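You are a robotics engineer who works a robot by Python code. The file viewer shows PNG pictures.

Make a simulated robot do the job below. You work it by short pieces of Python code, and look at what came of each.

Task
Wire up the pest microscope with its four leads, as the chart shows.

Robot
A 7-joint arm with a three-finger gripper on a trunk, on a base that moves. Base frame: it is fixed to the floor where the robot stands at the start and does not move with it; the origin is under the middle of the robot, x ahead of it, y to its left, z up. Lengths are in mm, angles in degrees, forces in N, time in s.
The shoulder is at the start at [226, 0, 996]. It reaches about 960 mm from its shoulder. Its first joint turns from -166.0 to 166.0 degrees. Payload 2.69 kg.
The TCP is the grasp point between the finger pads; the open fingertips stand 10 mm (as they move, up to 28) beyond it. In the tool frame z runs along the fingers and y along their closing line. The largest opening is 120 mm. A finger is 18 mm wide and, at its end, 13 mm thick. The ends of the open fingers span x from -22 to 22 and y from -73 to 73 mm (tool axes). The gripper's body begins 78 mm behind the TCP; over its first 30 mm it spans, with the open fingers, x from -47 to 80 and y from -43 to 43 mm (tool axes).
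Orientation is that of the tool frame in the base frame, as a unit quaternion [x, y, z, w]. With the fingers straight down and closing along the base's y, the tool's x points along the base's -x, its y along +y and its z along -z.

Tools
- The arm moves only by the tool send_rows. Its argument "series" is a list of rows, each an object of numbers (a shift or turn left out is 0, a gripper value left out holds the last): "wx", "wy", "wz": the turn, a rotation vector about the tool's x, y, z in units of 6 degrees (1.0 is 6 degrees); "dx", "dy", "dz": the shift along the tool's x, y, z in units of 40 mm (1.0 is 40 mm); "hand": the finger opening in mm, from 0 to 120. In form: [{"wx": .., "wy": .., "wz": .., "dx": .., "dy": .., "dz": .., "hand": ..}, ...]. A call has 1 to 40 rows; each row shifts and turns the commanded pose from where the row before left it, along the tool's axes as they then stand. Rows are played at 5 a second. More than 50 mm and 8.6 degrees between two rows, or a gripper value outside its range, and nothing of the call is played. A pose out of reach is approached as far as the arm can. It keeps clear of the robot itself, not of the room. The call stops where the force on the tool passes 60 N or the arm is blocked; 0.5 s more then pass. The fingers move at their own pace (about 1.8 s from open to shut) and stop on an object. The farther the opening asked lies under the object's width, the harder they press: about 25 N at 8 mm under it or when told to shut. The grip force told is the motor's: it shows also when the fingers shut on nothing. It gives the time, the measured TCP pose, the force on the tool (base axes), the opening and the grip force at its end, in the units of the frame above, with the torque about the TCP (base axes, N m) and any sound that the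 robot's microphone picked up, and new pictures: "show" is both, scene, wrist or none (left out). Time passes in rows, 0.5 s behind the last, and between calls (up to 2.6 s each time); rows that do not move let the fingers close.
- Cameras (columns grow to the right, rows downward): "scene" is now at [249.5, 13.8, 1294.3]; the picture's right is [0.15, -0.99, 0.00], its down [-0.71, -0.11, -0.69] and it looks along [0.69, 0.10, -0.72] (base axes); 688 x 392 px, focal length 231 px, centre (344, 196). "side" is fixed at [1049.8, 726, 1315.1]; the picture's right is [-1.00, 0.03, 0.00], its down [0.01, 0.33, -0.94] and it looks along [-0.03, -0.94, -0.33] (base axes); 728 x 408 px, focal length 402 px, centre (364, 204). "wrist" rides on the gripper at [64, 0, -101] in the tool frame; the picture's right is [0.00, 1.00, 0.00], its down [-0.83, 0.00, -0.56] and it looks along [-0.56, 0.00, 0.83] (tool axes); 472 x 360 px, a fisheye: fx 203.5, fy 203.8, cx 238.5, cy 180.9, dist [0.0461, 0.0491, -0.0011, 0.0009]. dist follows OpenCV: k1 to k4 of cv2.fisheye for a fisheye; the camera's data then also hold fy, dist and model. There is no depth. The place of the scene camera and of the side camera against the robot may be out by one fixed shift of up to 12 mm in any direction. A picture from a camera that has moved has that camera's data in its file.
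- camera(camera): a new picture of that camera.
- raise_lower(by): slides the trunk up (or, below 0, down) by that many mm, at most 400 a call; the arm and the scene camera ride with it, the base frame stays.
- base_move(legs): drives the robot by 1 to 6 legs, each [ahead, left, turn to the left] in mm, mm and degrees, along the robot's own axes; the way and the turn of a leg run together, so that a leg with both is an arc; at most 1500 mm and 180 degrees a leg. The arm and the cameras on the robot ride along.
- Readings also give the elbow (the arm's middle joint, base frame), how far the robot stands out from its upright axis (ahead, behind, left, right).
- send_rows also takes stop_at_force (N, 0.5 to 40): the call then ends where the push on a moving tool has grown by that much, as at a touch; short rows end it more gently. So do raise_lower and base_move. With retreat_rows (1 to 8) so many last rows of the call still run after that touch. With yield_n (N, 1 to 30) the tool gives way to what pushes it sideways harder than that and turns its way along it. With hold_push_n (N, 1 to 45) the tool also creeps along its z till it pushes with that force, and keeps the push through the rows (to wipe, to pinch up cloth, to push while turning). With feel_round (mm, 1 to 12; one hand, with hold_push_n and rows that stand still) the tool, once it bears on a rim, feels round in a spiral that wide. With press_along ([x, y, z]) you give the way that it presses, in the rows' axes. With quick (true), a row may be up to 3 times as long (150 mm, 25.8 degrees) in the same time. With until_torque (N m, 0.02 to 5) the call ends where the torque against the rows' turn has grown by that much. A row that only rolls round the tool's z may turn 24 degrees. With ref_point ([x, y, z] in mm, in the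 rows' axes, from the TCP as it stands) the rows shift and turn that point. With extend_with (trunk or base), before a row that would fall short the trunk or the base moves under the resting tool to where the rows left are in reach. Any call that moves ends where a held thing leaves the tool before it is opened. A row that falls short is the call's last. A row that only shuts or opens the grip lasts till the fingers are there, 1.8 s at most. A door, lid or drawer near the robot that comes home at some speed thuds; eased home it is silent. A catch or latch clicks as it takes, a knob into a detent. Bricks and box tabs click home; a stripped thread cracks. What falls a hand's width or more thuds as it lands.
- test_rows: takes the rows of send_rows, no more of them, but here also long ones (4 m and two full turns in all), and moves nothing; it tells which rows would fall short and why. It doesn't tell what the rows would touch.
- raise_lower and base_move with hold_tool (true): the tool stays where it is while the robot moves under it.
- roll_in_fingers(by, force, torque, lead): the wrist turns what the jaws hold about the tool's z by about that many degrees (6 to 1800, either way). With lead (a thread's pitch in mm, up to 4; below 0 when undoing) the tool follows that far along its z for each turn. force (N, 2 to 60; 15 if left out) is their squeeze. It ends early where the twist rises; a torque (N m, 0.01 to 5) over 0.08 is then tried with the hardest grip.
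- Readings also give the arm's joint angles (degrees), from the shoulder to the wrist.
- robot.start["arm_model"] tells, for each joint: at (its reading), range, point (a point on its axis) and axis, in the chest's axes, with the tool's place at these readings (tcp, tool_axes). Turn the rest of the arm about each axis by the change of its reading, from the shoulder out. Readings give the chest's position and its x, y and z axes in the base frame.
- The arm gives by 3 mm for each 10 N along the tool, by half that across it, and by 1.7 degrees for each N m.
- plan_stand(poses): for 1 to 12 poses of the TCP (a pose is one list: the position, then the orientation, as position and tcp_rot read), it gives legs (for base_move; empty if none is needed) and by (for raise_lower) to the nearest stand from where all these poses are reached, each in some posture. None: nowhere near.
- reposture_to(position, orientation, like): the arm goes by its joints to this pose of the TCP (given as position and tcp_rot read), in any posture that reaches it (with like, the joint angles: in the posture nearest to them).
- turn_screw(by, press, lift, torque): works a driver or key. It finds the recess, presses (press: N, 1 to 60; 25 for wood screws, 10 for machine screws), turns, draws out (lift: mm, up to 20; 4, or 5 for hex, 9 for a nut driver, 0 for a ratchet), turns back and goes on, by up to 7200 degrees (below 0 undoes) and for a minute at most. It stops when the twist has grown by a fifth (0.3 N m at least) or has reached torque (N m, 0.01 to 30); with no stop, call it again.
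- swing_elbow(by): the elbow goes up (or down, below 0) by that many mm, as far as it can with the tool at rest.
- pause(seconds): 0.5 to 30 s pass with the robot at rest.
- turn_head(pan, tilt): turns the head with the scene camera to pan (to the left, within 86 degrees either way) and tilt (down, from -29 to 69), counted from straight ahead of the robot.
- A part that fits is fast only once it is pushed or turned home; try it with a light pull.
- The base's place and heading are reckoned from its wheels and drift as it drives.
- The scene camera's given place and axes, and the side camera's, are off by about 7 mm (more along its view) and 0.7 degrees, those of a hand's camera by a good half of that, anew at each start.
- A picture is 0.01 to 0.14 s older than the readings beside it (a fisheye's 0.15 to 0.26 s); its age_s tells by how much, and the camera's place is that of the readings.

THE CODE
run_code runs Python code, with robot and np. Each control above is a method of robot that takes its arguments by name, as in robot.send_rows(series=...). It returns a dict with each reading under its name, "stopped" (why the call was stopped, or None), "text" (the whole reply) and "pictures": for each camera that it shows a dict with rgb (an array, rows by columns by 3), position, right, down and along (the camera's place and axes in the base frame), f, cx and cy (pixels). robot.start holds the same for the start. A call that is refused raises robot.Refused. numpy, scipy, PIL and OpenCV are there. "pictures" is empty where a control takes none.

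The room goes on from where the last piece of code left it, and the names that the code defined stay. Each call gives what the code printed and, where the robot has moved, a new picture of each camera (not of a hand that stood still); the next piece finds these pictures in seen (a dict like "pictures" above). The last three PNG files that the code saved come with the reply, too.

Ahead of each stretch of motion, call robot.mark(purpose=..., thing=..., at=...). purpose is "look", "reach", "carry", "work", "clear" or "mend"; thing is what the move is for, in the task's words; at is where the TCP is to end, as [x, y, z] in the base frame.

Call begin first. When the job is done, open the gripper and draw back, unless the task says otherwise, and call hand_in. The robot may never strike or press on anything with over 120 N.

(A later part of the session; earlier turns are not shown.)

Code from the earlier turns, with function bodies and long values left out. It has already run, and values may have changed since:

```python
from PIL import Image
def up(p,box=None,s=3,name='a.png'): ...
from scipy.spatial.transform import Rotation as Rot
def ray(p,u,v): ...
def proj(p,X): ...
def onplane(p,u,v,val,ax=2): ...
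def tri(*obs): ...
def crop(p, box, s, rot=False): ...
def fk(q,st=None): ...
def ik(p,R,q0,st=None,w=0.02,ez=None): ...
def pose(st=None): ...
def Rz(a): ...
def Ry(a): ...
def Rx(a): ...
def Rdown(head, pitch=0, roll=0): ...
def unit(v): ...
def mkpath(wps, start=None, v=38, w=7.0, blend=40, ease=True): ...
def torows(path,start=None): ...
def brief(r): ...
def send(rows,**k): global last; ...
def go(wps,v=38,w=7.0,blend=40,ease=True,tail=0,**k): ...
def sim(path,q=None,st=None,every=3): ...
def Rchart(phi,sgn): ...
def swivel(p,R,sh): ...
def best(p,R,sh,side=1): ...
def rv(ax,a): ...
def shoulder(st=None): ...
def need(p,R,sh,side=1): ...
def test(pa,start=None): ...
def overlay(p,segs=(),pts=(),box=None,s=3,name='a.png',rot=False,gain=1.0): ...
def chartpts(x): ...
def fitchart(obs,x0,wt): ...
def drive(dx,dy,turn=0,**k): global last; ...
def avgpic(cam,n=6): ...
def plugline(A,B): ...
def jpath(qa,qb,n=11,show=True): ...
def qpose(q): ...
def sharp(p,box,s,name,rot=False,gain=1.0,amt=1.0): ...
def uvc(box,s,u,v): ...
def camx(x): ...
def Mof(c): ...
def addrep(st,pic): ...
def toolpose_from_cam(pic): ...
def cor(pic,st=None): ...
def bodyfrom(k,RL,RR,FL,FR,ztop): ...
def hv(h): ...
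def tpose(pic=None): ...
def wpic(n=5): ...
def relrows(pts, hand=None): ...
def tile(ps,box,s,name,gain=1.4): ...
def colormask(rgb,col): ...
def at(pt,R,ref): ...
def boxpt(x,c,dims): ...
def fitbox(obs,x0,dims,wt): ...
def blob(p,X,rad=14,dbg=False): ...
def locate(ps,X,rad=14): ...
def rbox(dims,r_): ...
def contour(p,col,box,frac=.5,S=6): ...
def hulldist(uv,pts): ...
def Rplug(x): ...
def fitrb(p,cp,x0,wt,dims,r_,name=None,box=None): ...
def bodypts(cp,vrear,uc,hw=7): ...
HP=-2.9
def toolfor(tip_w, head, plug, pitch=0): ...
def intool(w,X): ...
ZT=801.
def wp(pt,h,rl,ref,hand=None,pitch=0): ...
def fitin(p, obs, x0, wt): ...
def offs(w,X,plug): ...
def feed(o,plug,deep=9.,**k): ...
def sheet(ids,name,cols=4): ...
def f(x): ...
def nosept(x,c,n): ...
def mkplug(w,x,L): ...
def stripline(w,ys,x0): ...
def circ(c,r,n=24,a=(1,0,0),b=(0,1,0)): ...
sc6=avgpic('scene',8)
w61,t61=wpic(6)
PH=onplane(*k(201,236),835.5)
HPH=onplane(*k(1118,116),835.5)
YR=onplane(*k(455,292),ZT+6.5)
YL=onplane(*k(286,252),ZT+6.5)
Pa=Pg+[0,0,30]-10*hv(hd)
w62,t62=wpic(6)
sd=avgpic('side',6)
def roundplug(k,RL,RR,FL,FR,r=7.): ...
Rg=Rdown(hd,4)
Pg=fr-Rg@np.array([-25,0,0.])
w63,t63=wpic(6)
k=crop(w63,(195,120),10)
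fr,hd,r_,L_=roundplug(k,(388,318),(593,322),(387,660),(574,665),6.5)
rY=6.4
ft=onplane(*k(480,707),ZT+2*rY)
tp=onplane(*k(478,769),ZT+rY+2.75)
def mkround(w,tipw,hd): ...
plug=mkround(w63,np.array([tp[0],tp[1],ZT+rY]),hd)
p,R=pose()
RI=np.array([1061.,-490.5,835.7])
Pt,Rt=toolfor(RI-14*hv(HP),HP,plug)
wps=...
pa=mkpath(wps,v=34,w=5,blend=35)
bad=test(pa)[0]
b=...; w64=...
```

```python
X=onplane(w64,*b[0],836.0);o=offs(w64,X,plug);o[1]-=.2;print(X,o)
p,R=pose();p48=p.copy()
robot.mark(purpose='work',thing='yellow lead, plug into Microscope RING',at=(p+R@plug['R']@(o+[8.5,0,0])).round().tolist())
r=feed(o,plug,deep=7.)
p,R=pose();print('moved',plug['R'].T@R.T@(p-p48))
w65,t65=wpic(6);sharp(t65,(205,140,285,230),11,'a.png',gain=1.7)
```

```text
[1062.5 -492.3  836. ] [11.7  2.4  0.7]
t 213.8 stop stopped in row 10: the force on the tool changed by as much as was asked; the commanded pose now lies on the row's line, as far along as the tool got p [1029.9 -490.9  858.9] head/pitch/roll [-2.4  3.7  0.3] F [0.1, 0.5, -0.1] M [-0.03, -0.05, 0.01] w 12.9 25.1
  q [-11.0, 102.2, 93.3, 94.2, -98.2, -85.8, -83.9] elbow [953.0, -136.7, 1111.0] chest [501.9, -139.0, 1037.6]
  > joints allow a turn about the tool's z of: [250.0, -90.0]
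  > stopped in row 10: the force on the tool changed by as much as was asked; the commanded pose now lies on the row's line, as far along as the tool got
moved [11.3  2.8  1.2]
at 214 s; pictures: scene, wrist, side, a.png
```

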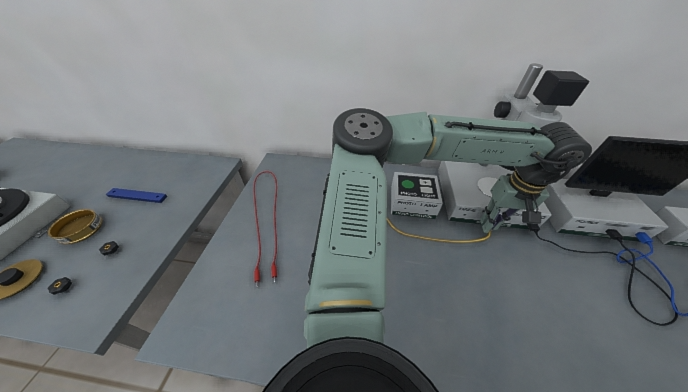

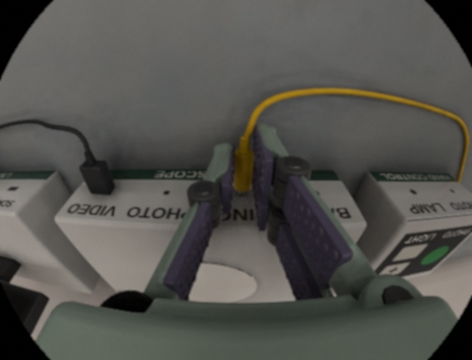

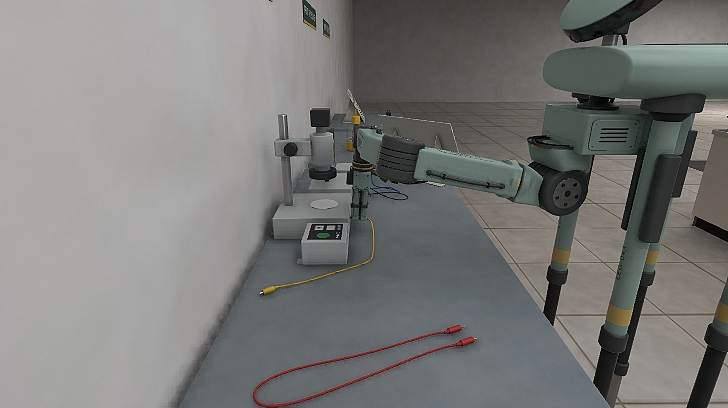

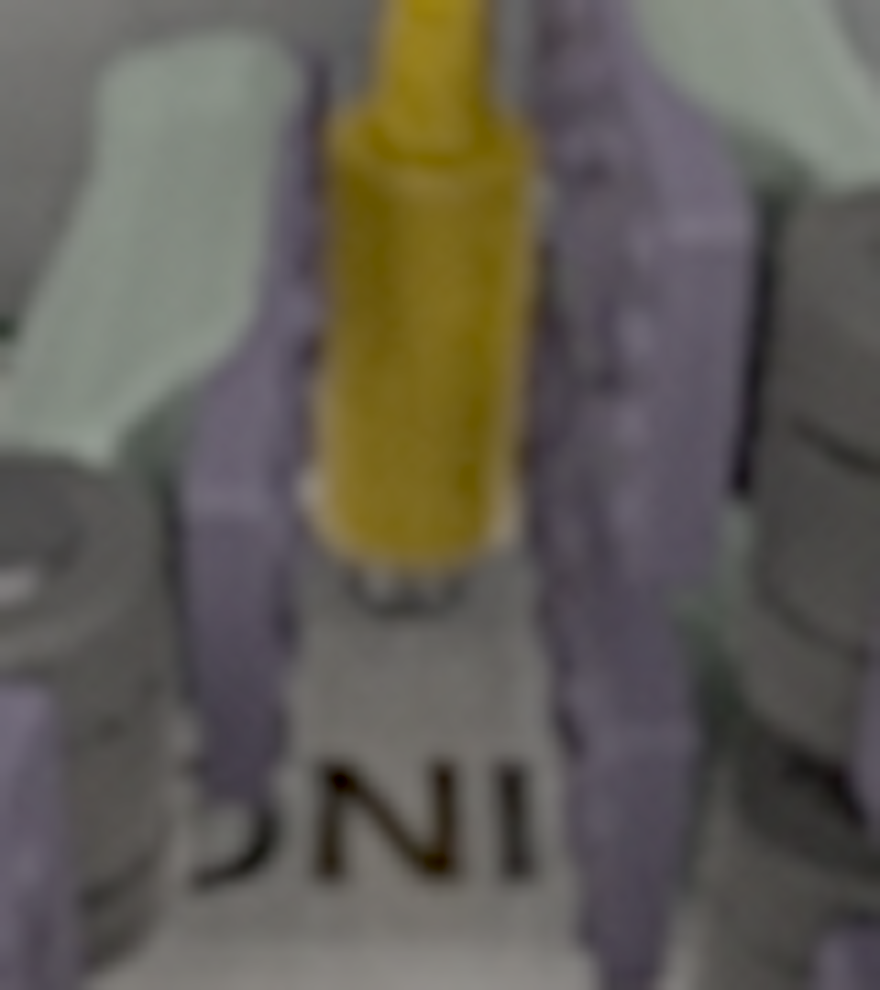

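```python
p49=pose()[0]
r=send([{'dx':0}]*8,hold_push_n=14,press_along=plug['R'][:,0].tolist(),feel_round=2)
p,R=pose();print('moved',plug['R'].T@R.T@(p-p49))
w66,t66=wpic(6);sharp(t66,(205,140,285,230),11,'a.png',gain=1.7)
```

```text
t 227.7 stop stopped in row 8: it sank and bears again, or is held from two sides; the commanded pose is now the measured one p [1037.  -491.1  859.1] head/pitch/roll [-2.6  3.5 -0.5] F [-0.9, 0.0, 0.0] M [0.01, -0.01, 0.02] w 12.9 24.9
  q [-11.5, 99.7, 91.0, 93.5, -96.1, -87.4, -82.9] elbow [960.8, -131.9, 1100.3] chest [502.0, -139.0, 1037.6]
  > mean force: [-7.42, 0.39, 0.48]
  > joints allow a turn about the tool's z of: [250.0, -90.0]
  > the tool went since the first touch: [4.9, 0.0, 0.0]
  > heard: snap
  > stopped in row 8: it sank and bears again, or is held from two sides; the commanded pose is now the measured one
moved [ 7.1 -0.2 -0.3]
at 228 s; pictures: scene, wrist, side, a.png
```

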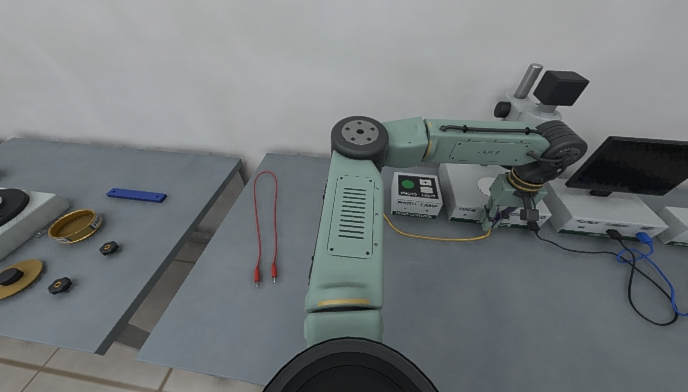

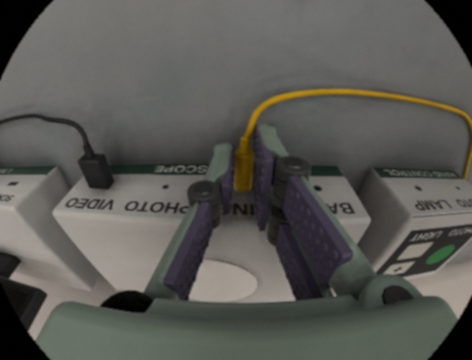

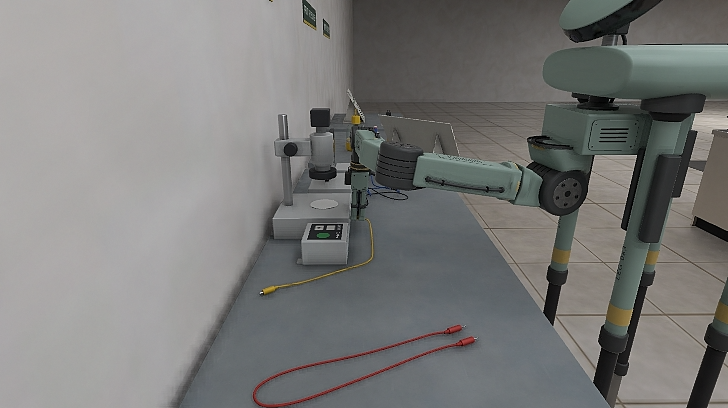

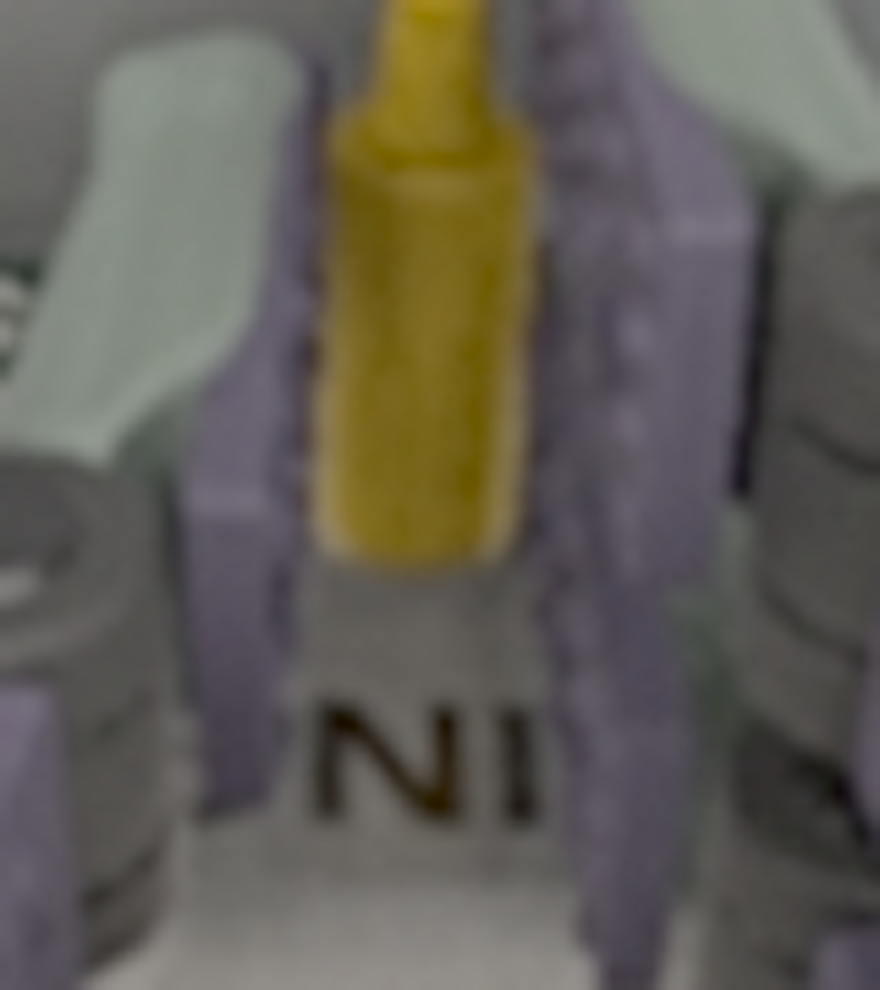

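```python
sd7=avgpic('side',10);sharp(sd7,(235,265,315,315),14,'a.png',gain=1.1,amt=.5)
for X in (PH,np.array([1070.2,-330.9,835.5]),HPH):
    b=blob(w66,X,6);print(X,b,onplane(w66,*b[0],835.7))
```

```text
[1059.4 -548.1  835.5] (array([165.2, 186.4]), np.float32(22.295422)) [1059.6 -550.6  835.7]
[1070.2 -330.9  835.5] (array([417.8, 187.8]), np.float32(25.506645)) [1070.  -334.   835.7]
[1072.6 -270.3  835.5] (array([457.5, 187.5]), np.float32(17.545757)) [1072.7 -274.6  835.7]
at 228 s; pictures: a.png
```

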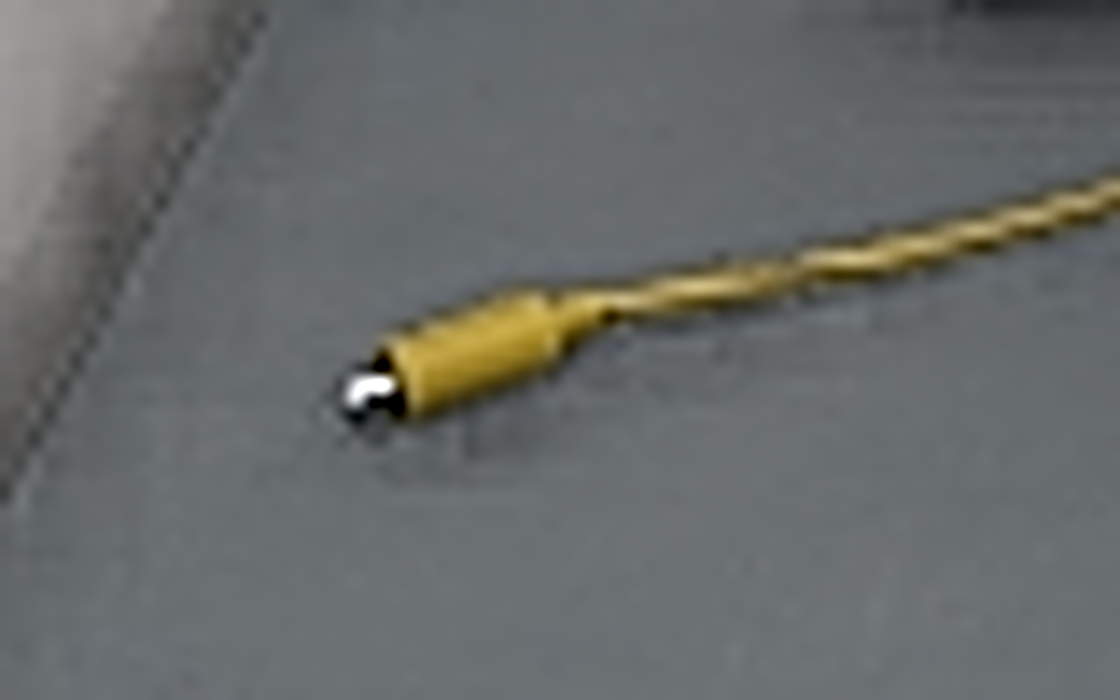

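```python
ka=crop(sd7,(235,265),14)
a=onplane(*ka(545,322),ZT+6.5);b_=onplane(*ka(393,386),ZT+6.5);c,hd,L=plugline(a,b_);print(c,hd,L)
c=c+[7.3,2.8,0];hd-=2.5
Rg=Rdown(hd,3);Pg=at(c,Rg,[-10.5,0,24]);Pa=Pg+[0,0,30]-3*hv(hd)
p,R=pose()
robot.mark(purpose='clear',thing='yellow lead, plug in Microscope RING',at=(p+[-12,0,34]).round().tolist())
send([{'hand':23}])
wps=[(p+[-9,0,32],R,23),(np.array([1005,-420,928.]),Rdown(0,3),26),(np.array([1060,-220,930.]),Rdown(hd*.6,3),26),(Pa+[-22,-12,34],Rg,26),(Pa,Rg,26)]
pa=mkpath(wps,blend=28);print(test(pa)[0])
robot.mark(purpose='reach',thing='yellow lead, second plug',at=Pg.round().tolist())
send(torows(pa))
w67,t67=wpic(6);sharp(t67,(170,90,350,240),6,'a.png',gain=1.3)
```

```text
[1249.9 -116.9  807.5] 42.08762163853971 29.495898305481763
t 228.9 stop None p [1035.1 -490.7  862. ] head/pitch/roll [-2.6  3.6 -0.5] F [-0.1, -0.4, 0.6] M [0.0, 0.01, 0.01] w 23.1 0.1
  q [-11.5, 99.8, 90.7, 93.5, -96.3, -87.7, -82.8] elbow [958.4, -134.0, 1098.5] chest [501.9, -139.0, 1037.6]
  > mean force: [-0.32, -0.2, -0.13]
  > joints allow a turn about the tool's z of: [250.0, -90.0]
[]
t 233.5 stop None p [1248.4 -126.8  858. ] head/pitch/roll [39.8  2.9 -0.1] F [-0.5, -0.1, 0.5] M [0.02, 0.04, 0.02] w 26.0 0.1
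  q [-38.3, 96.4, 90.8, 66.9, -93.5, -90.8, -71.8] elbow [916.7, 33.7, 1080.4] chest [502.0, -139.1, 1037.9]
  > joints allow a turn about the tool's z of: [240.0, -100.0]
at 234 s; pictures: scene, wrist, side, a.png
```

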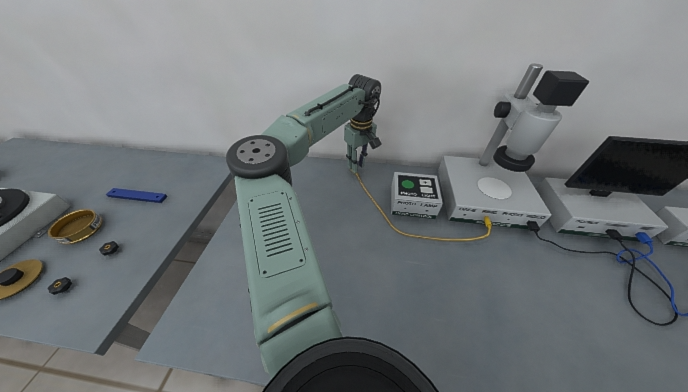

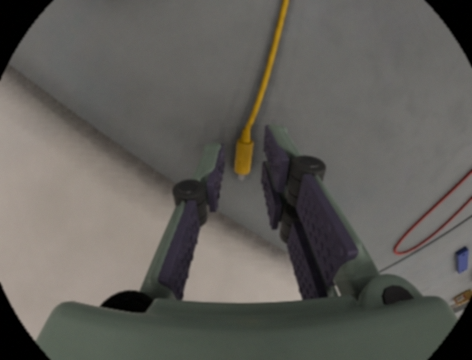

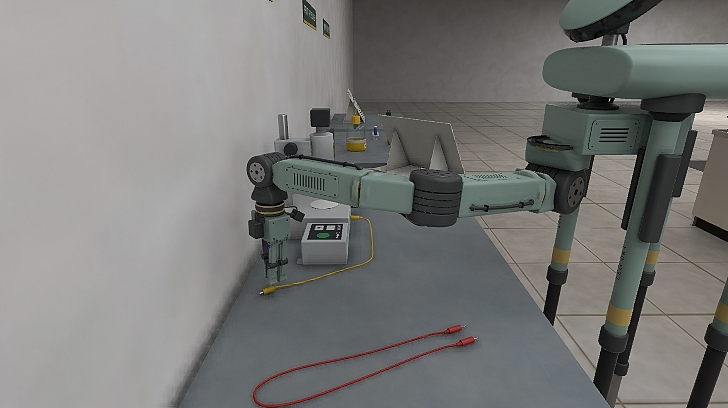

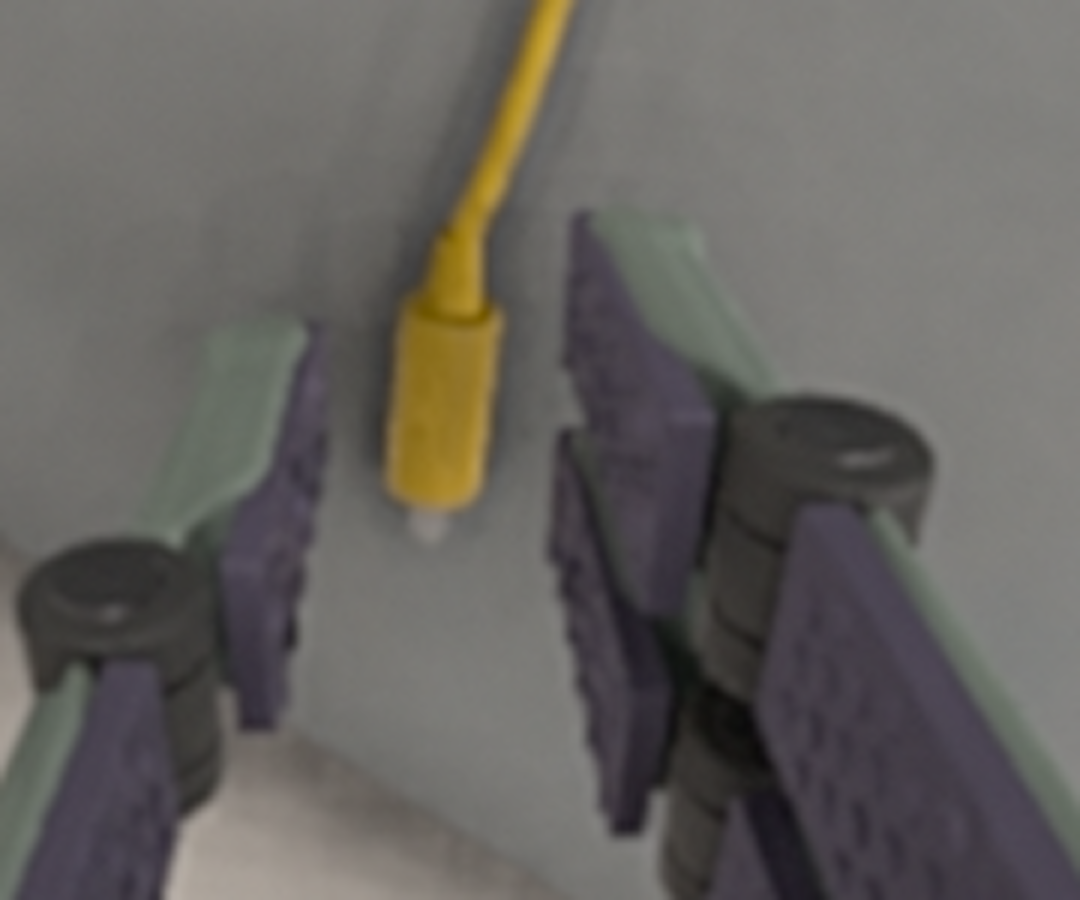

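```python
k=crop(w67,(170,90),6)
fr,hd,r_,L_=roundplug(k,(402,306),(503,313),(387,483),(481,490),6.5)
Rg=Rdown(hd,3);Pg=np.r_[(fr-27.0*hv(hd))[:2],830.6];print(Pg,Rg.T@(fr-Pg))
robot.mark(purpose='reach',thing='yellow lead, second plug',at=Pg.round().tolist())
r=go([(Pg+[0,0,15],Rg,25),(Pg,Rg,25)],v=10,w=4,blend=6)
send([{'hand':0}])
w68,t68=wpic(6);sharp(t68,(195,120,295,220),10,'a.png',gain=1.3)
```

```text
len 27.4 dia 13.1 front [1271.2 -107.4  807.6] head 35.6
[1249.2 -123.1  830.6] [-25.8  -0.   24.4]
t 234.9 stop None p [1248.7 -121.8  832.9] head/pitch/roll [35.3  3.1  0.3] F [-0.1, 0.3, -1.0] M [-0.01, -0.01, 0.02] w 24.1 0.0
  q [-38.7, 94.9, 92.6, 67.3, -92.6, -88.5, -67.3] elbow [914.7, 34.6, 1068.3] chest [502.0, -139.0, 1037.6]
  > joints allow a turn about the tool's z of: [240.0, -100.0]
t 235.9 stop None p [1248.7 -121.9  832.9] head/pitch/roll [35.3  3.1  0.3] F [-0.2, -0.5, -0.3] M [0.02, 0.01, -0.03] w 12.9 24.8
  q [-38.7, 94.9, 92.6, 67.3, -92.6, -88.5, -67.3] elbow [914.7, 34.6, 1068.3] chest [501.9, -139.0, 1037.6]
  > mean force: [0.16, 0.05, 0.19]
  > joints allow a turn about the tool's z of: [240.0, -100.0]
at 238 s; pictures: scene, wrist, side, a.png
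```

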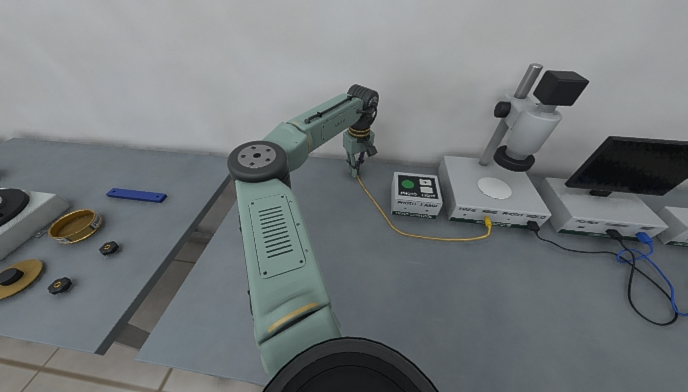

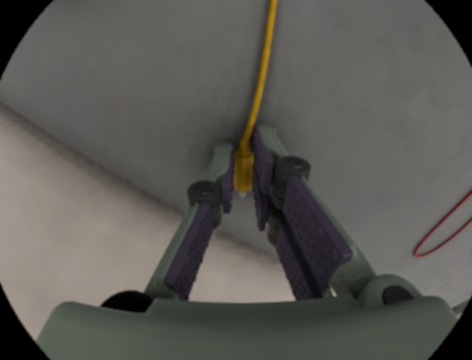

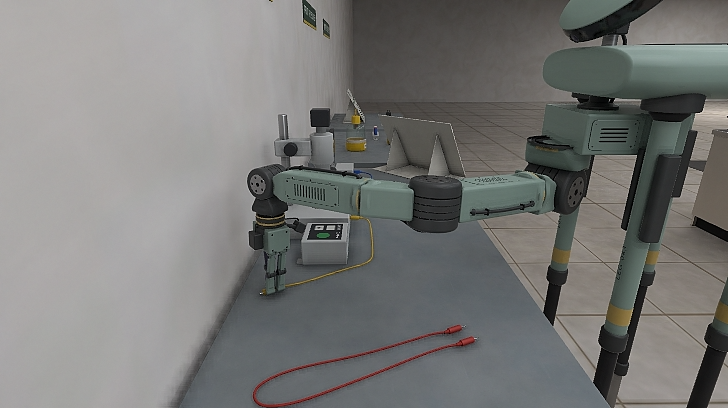

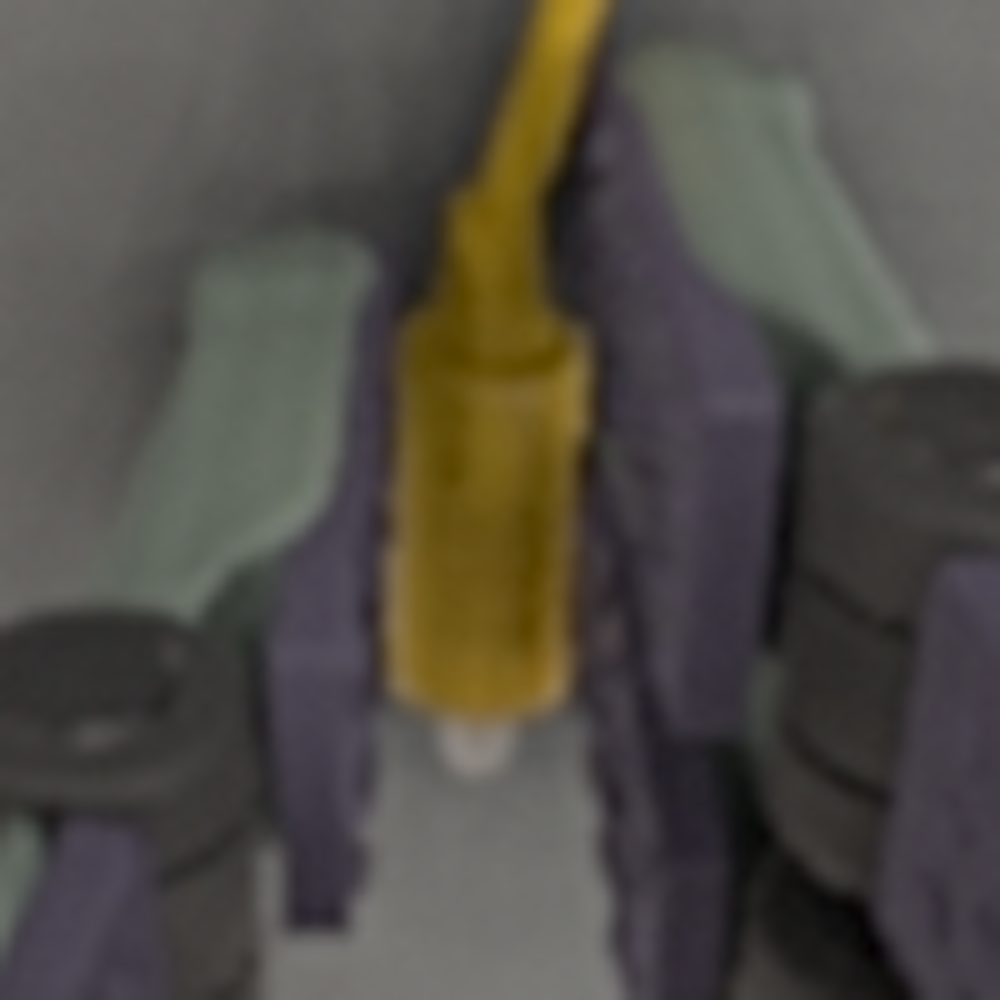

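```python
p,R=pose()
robot.mark(purpose='mend',thing='yellow lead, second plug (grip too shallow)',at=(p-[0,0,2.5]).round().tolist())
d=R.T@np.array([0,0,-2.5])
send([{'hand':18}]+relrows([tuple(d*.6),tuple(d)]))
send([{'hand':0}])
w68,t68=wpic(6);sharp(t68,(195,120,295,220),10,'a.png',gain=1.3)
```

```text
t 239.7 stop None p [1248.9 -121.3  830.2] head/pitch/roll [35.3  3.1  0.3] F [-0.4, -1.0, -0.2] M [0.01, -0.04, 0.02] w 17.6 0.1
  q [-38.7, 94.8, 92.7, 67.3, -92.5, -88.5, -67.3] elbow [916.3, 33.0, 1065.8] chest [501.9, -139.0, 1037.6]
  > joints allow a turn about the tool's z of: [240.0, -100.0]
t 240.4 stop None p [1248.9 -121.3  830.1] head/pitch/roll [35.3  3.1  0.3] F [-0.2, -0.1, -0.4] M [0.02, -0.03, 0.0] w 13.1 24.8
  q [-38.7, 94.8, 92.7, 67.3, -92.5, -88.5, -67.3] elbow [916.3, 33.0, 1065.8] chest [501.9, -139.0, 1037.6]
  > mean force: [-0.19, -0.34, -0.08]
  > joints allow a turn about the tool's z of: [240.0, -100.0]
at 241 s; pictures: scene, wrist, side, a.png
```

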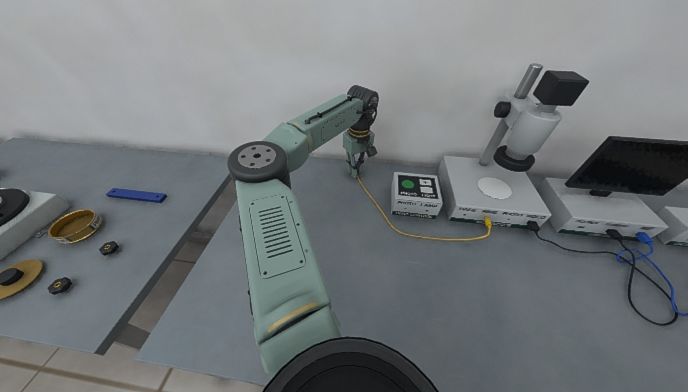

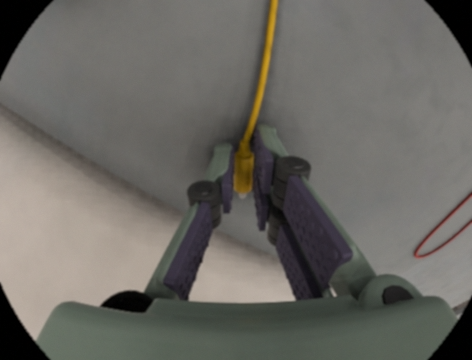

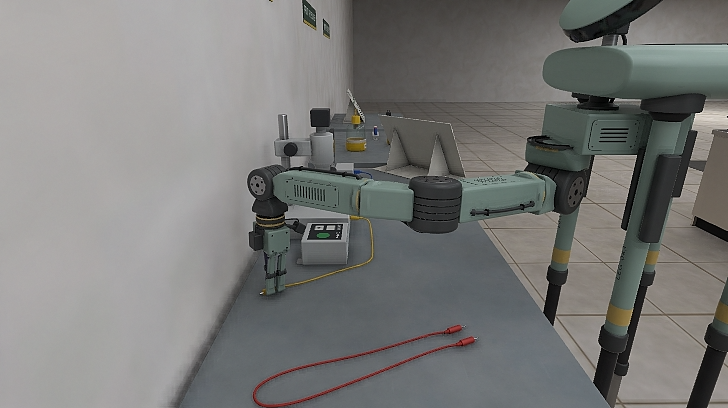

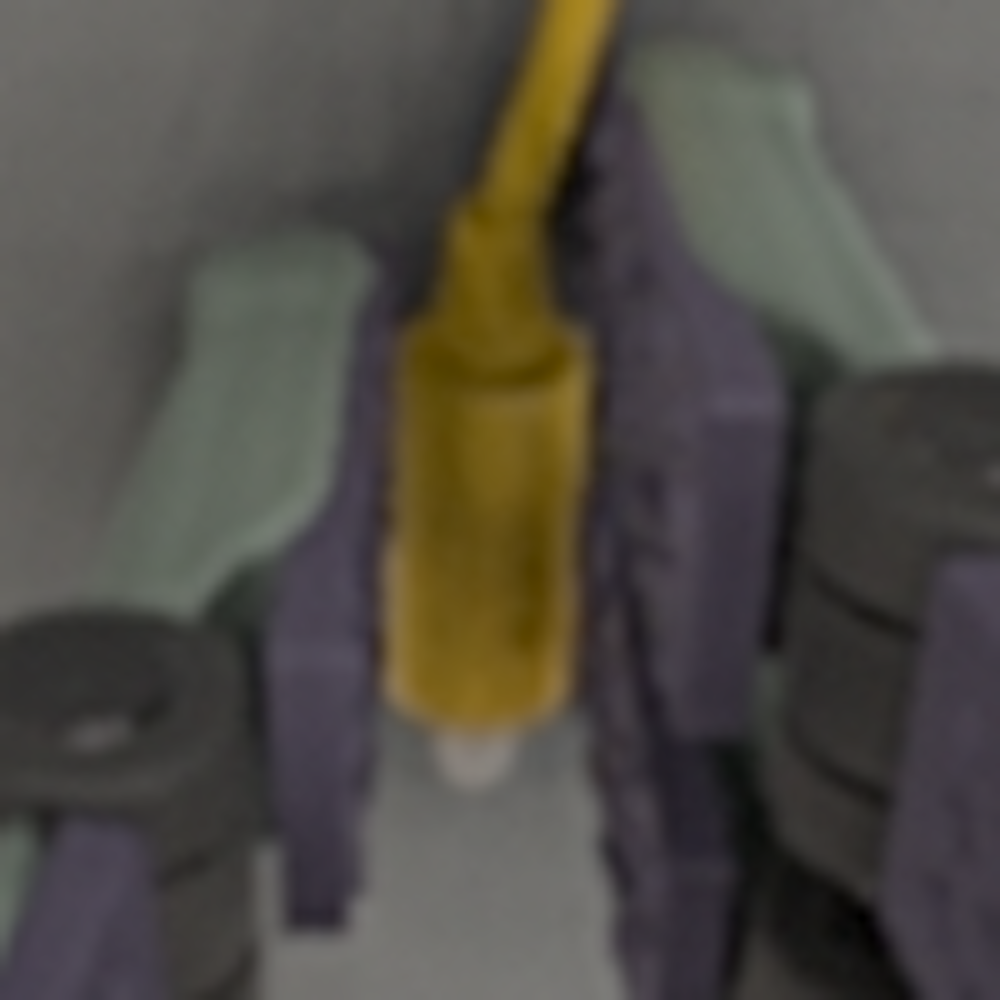

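```python
k=crop(w68,(195,120),10)
fr,hd,r_,L_=roundplug(k,(397,332),(594,338),(386,682),(572,688),6.5)
ft=onplane(*k(476,731),ZT+2*rY);tp=onplane(*k(472,791),ZT+rY+2.75)
print('front by top',intool(w68,ft),'by sides',intool(w68,fr),'tip',intool(w68,tp))
plug=mkround(w68,np.array([tp[0],tp[1],ZT+rY]),hd);print(plug['tip'],Rot.from_matrix(plug['R']@np.diag([-1.,-1,1])).as_euler('ZYX',degrees=True))
p,R=pose()
LA=np.array([1070.5,-332.,835.7])
Pt,Rt=toolfor(LA-15*hv(HP),HP,plug)
wps=[(p+[-8,-2,36],R),(np.array([1160,-130,915.]),Rdown(22,3)),(np.array([1020,-175,915.]),Rdown(0,3)),(Pt-26*hv(HP)+[0,35,22],Rt),(Pt,Rt)]
pa=mkpath(wps,v=32,w=5,blend=35);bad=test(pa)[0];print(len(pa),bad,Pt)
if not bad:
    robot.mark(purpose='carry',thing='yellow lead, plug to Hand control LAMP',at=Pt.round().tolist())
    send(torows(pa))
    w69,t69=wpic(6)
    b=blob(w69,LA,9);print(b,proj(w69,LA));X=onplane(w69,*b[0],835.7);print(X,offs(w69,X,plug),offs(w69,LA,plug))
    sharp(t69,(190,130,300,260),8,'a.png',gain=1.4)
```

```text
len 29.0 dia 13.1 front [1270.1 -106.2  807.6] head 34.1
front by top [-24.8  -0.6  18.5] by sides [-25.4  -0.3  24.7] tip [-33.5  -0.7  22.6]
[-33.4  -0.7  25.3] [1.1 3.1 0.4]
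17 [] [1020.9 -329.6  859.2]
t 244.4 stop None p [1020.9 -328.5  857.7] head/pitch/roll [-1.7  3.   0. ] F [-0.6, 0.5, -0.1] M [0.0, 0.03, 0.04] w 13.1 25.0
  q [-37.2, 100.4, 88.1, 114.5, -97.2, -86.8, -79.3] elbow [915.5, 21.1, 1104.0] chest [501.5, -140.8, 1036.5]
  > joints allow a turn about the tool's z of: [250.0, -100.0]
(array([235.8, 212.1]), np.float32(38.28896)) [240.1 212.8]
[1069.6 -335.4  835.7] [15.6  4.2 -1.6] [16.3  0.7 -1.6]
at 244 s; pictures: scene, wrist, side, a.png
```

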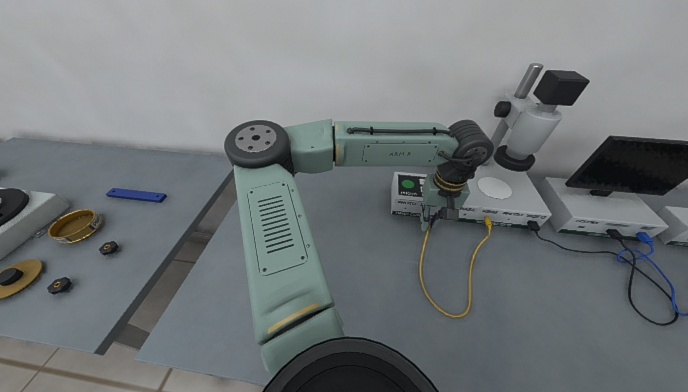

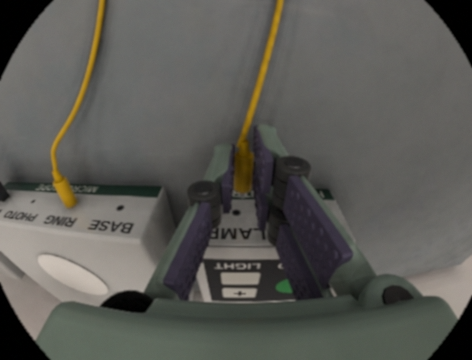

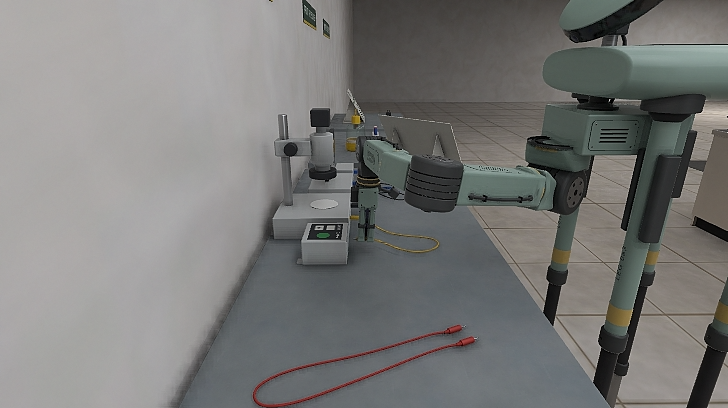

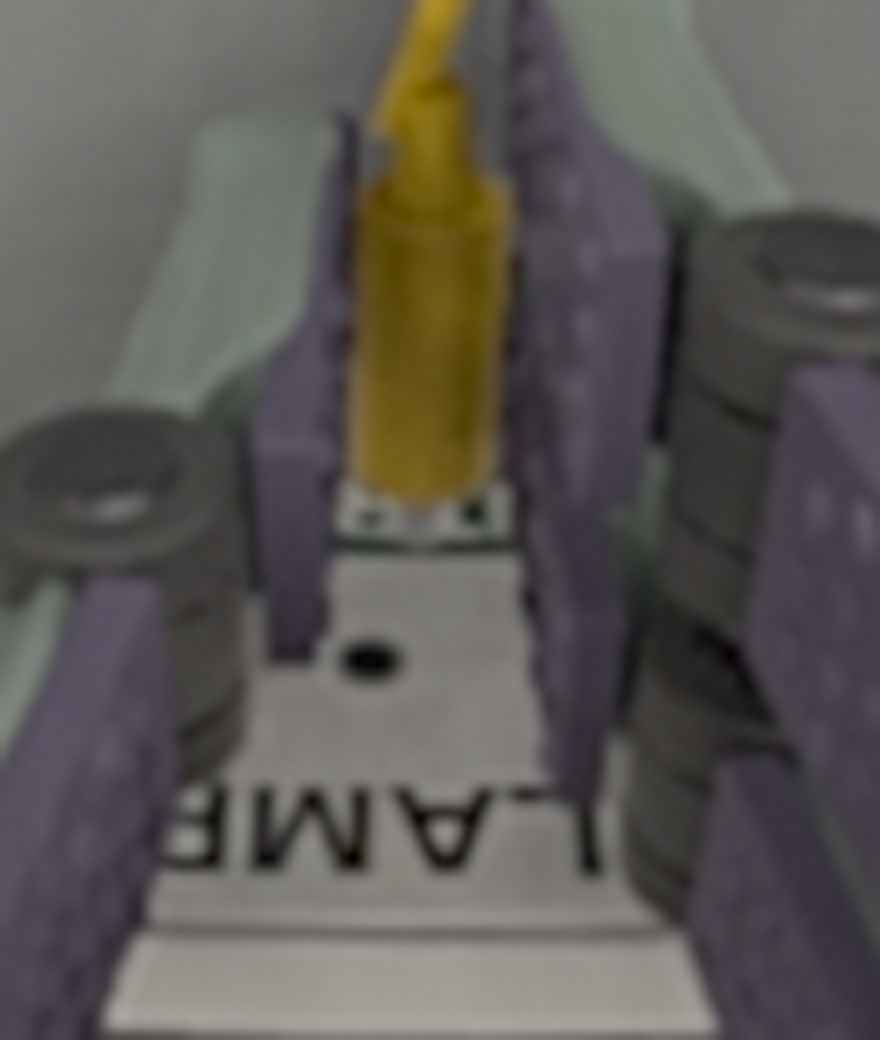

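```python
X=onplane(w69,*b[0],835.6);o=offs(w69,X,plug);print(X,o)
p,R=pose();p48=p.copy()
robot.mark(purpose='work',thing='yellow lead, plug into Hand control LAMP',at=(p+R@plug['R']@(o+[8.5,0,0])).round().tolist())
r=feed(o,plug,deep=7.)
p,R=pose();print('moved',plug['R'].T@R.T@(p-p48))
w70,t70=wpic(6);sharp(t70,(205,140,285,230),11,'a.png',gain=1.7)
```

```text
[1069.7 -335.4  835.6] [15.7  4.2 -1.5]
t 246.5 stop stopped in row 8: the force on the tool changed by as much as was asked; the commanded pose now lies on the row's line, as far along as the tool got p [1036.1 -332.5  860.1] head/pitch/roll [-1.3  3.3  0.4] F [1.5, 2.1, -1.3] M [0.06, -0.02, 0.08] w 13.1 24.5
  q [-35.9, 100.2, 88.3, 111.3, -96.8, -87.5, -77.8] elbow [919.7, 14.7, 1102.9] chest [501.6, -140.6, 1036.5]
  > joints allow a turn about the tool's z of: [250.0, -100.0]
  > stopped in row 8: the force on the tool changed by as much as was asked; the commanded pose now lies on the row's line, as far along as the tool got
moved [15.4  3.4 -2.3]
at 247 s; pictures: scene, wrist, side, a.png
```

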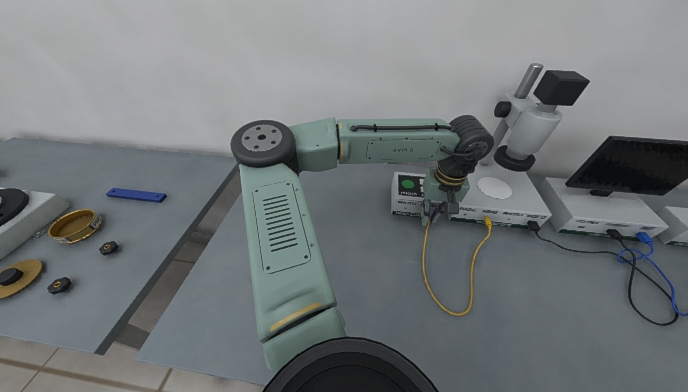

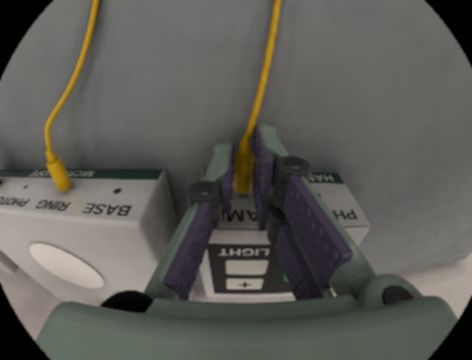

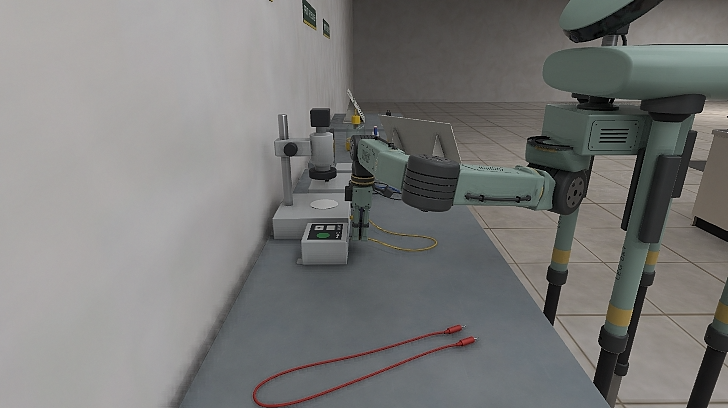

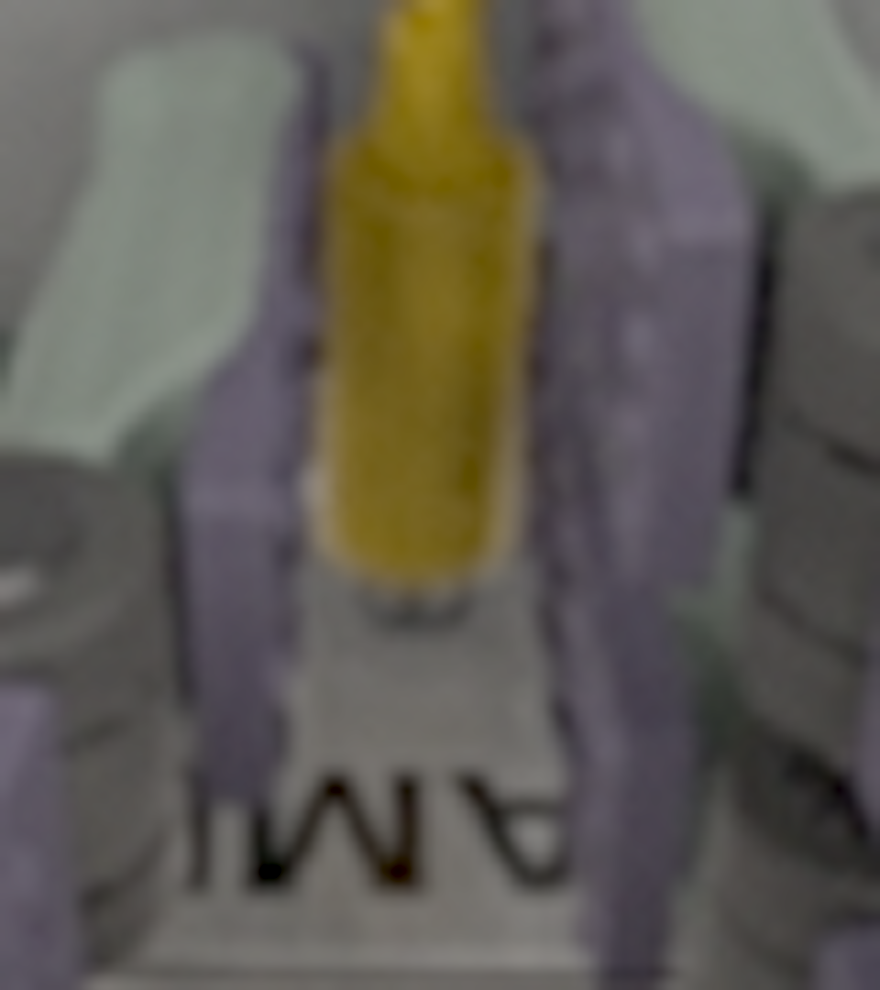

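```python
def home(plug,n=9,step=1.3,F=16):
    p0=pose()[0];r=send(relrows([tuple(plug['R'][:,0]*step*i) for i in range(1,n+1)]),stop_at_force=F)
    p,R=pose();print('moved',plug['R'].T@R.T@(p-p0));return r
r=home(plug)
w71,t71=wpic(6);sharp(t71,(205,140,285,230),11,'a.png',gain=1.7)
```

```text
t 248.5 stop None p [1042.6 -332.2  860.2] head/pitch/roll [-1.4  2.6  0.6] F [-13.6, 4.7, 2.2] M [0.09, 0.23, 0.12] w 13.1 24.8
  q [-35.1, 99.8, 88.4, 109.1, -97.2, -88.3, -76.3] elbow [921.2, 10.4, 1101.7] chest [501.6, -139.3, 1037.4]
  > joints allow a turn about the tool's z of: [240.0, -100.0]
  > heard: snap
moved [ 6.5 -0.6 -0.1]
at 249 s; pictures: scene, wrist, side, a.png
```

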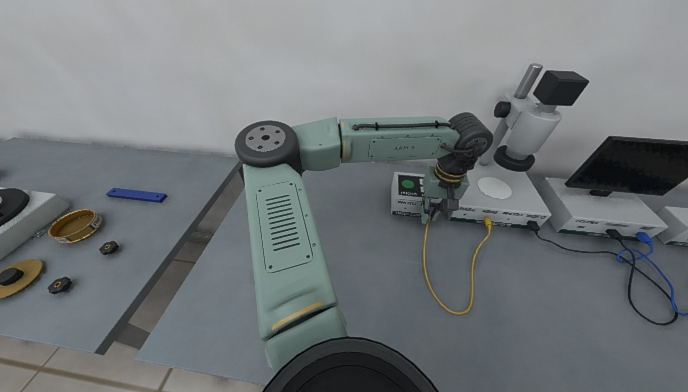

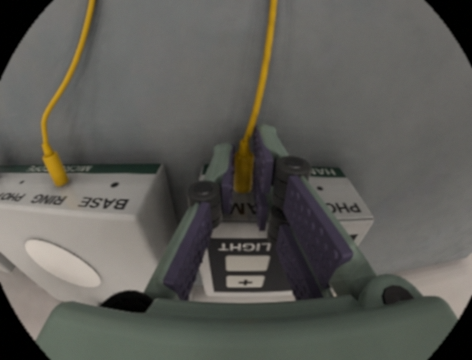

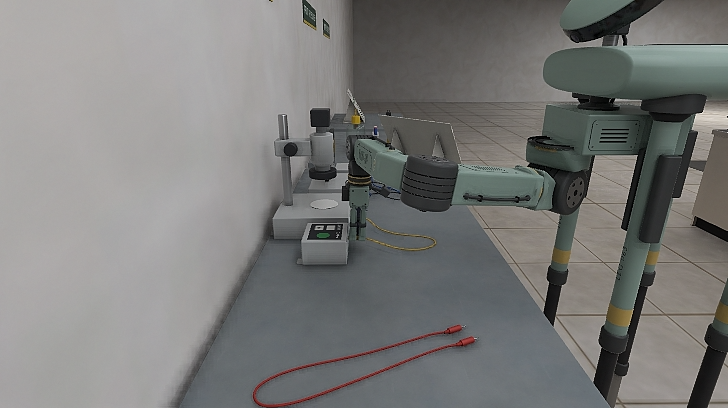

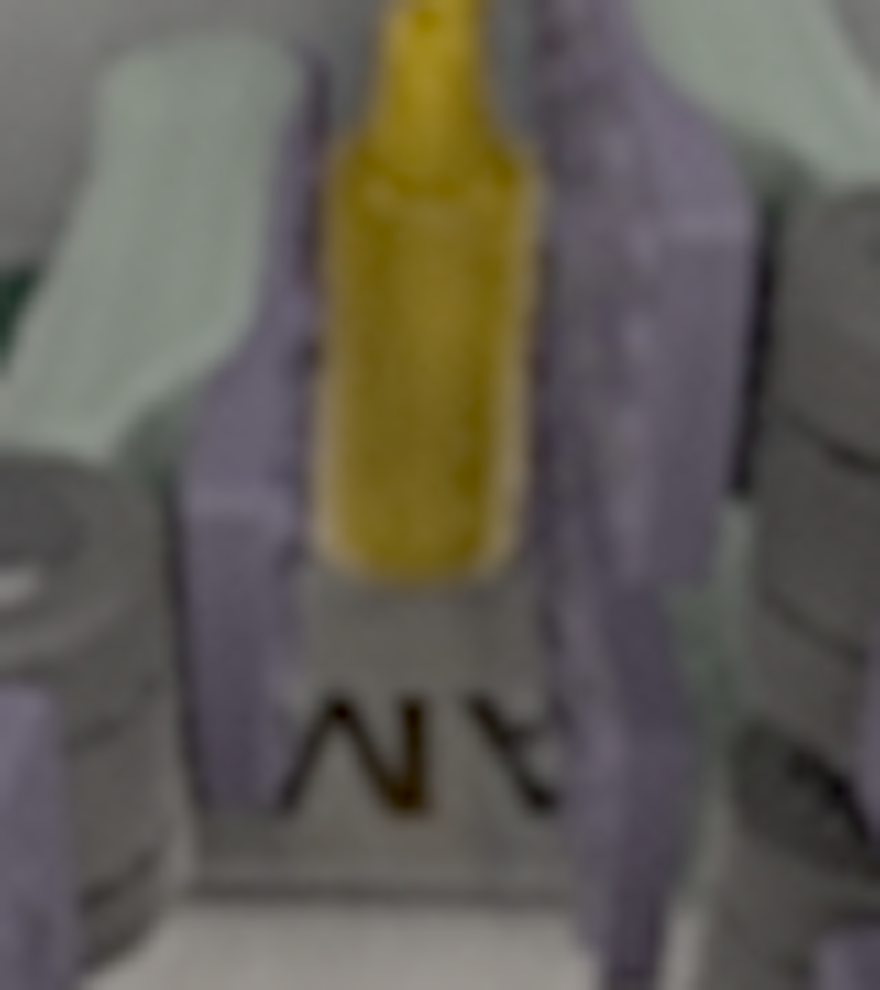

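```python
ims=[]
for w in (w69,w70,w71):
    uv=proj(w,RI+[-12,0,0]).round().astype(int);u0=max(uv[0]-25,0)
    sharp(w,(u0,uv[1]-30,u0+50,uv[1]+30),10,'t.png',gain=1.3,amt=.5);ims.append(Image.open('t.png').copy())
S=Image.new('RGB',(1500,600));[S.paste(im,(500*i,0)) for i,im in enumerate(ims)];S.save('a.png')
sd=avgpic('side',10);sharp(sd,(335,190,395,250),14,'b.png',gain=1.2,amt=.3)
# red plugs: scene picture from the RING pose is gone, use side + offset
RR_=np.array([843.1,45.5,807.5]);RL_=np.array([828.,83.4,807.5])
for c in (RR_,RL_):
    c=c+[14,8,0]
    Rg=Rdown(-160,3);G=(at(c,Rg,[-11,0,24]),Rg);p,R=pose()
    pa=mkpath([(p+[-12,0,34],R),(np.array([930,-150,915.]),Rdown(-75,2)),(G[0]+[0,-10,50],Rdown(-150,3)),G])
    print(len(pa),test(pa)[0]);sim(pa,every=6)
```

```text
26 []
0 p [1038.9 -332.2  870.8] q [-35. 101.  87. 110. -98. -89. -77.] err 0.0 0.0 elb [ 920.   11. 1106.] wr [1028. -334. 1106.]
6 p [ 983.2 -246.4  904. ] q [ -52.   98.   78.  124. -102.  -94.  -41.] err 0.0 0.0 elb [ 861.   99. 1098.] wr [ 975. -242. 1139.]
12 p [ 928.6 -143.6  913.1] q [ -71.   90.   70.  134. -105. -102.    9.] err 0.0 0.0 elb [ 768.  175. 1053.] wr [ 927. -135. 1148.]
18 p [894.2 -34.9 895.1] q [ -89.   80.   68.  136. -102. -111.   67.] err 0.0 0.0 elb [663. 208. 989.] wr [ 900.  -26. 1130.]
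24 p [868.6  55.6 841.2] q [-104.   74.   76.  134.  -91. -113.  126.] err 0.0 0.0 elb [574. 204. 948.] wr [ 880.   60. 1076.]
25 p [868.6  57.7 830.9] q [-104.   74.   77.  134.  -89. -112.  129.] err 0.0 0.0 elb [570. 202. 943.] wr [ 880.   62. 1066.]
26 []
0 p [1038.9 -332.2  870.8] q [-35. 101.  87. 110. -98. -89. -77.] err 0.0 0.0 elb [ 920.   11. 1106.] wr [1028. -334. 1106.]
6 p [ 983.2 -246.4  904. ] q [ -52.   98.   78.  124. -102.  -94.  -41.] err 0.0 0.0 elb [ 861.   99. 1098.] wr [ 975. -242. 1139.]
12 p [ 928.  -141.9  913.1] q [ -72.   90.   70.  135. -105. -102.    9.] err 0.0 0.0 elb [ 766.  176. 1052.] wr [ 926. -134. 1148.]
18 p [885.4 -12.8 895.1] q [ -93.   79.   68.  136. -101. -113.   71.] err 0.0 0.0 elb [639. 210. 983.] wr [ 891.   -4. 1130.]
24 p [853.5  93.5 841.2] q [-109.   75.   76.  131.  -90. -113.  134.] err 0.0 0.0 elb [541. 201. 952.] wr [ 865.   98. 1076.]
25 p [853.5  95.6 830.9] q [-110.   74.   77.  131.  -88. -112.  136.] err 0.0 0.0 elb [538. 199. 947.] wr [ 865.  100. 1066.]
at 249 s; pictures: scene, wrist, side, t.png, a.png, b.png
```

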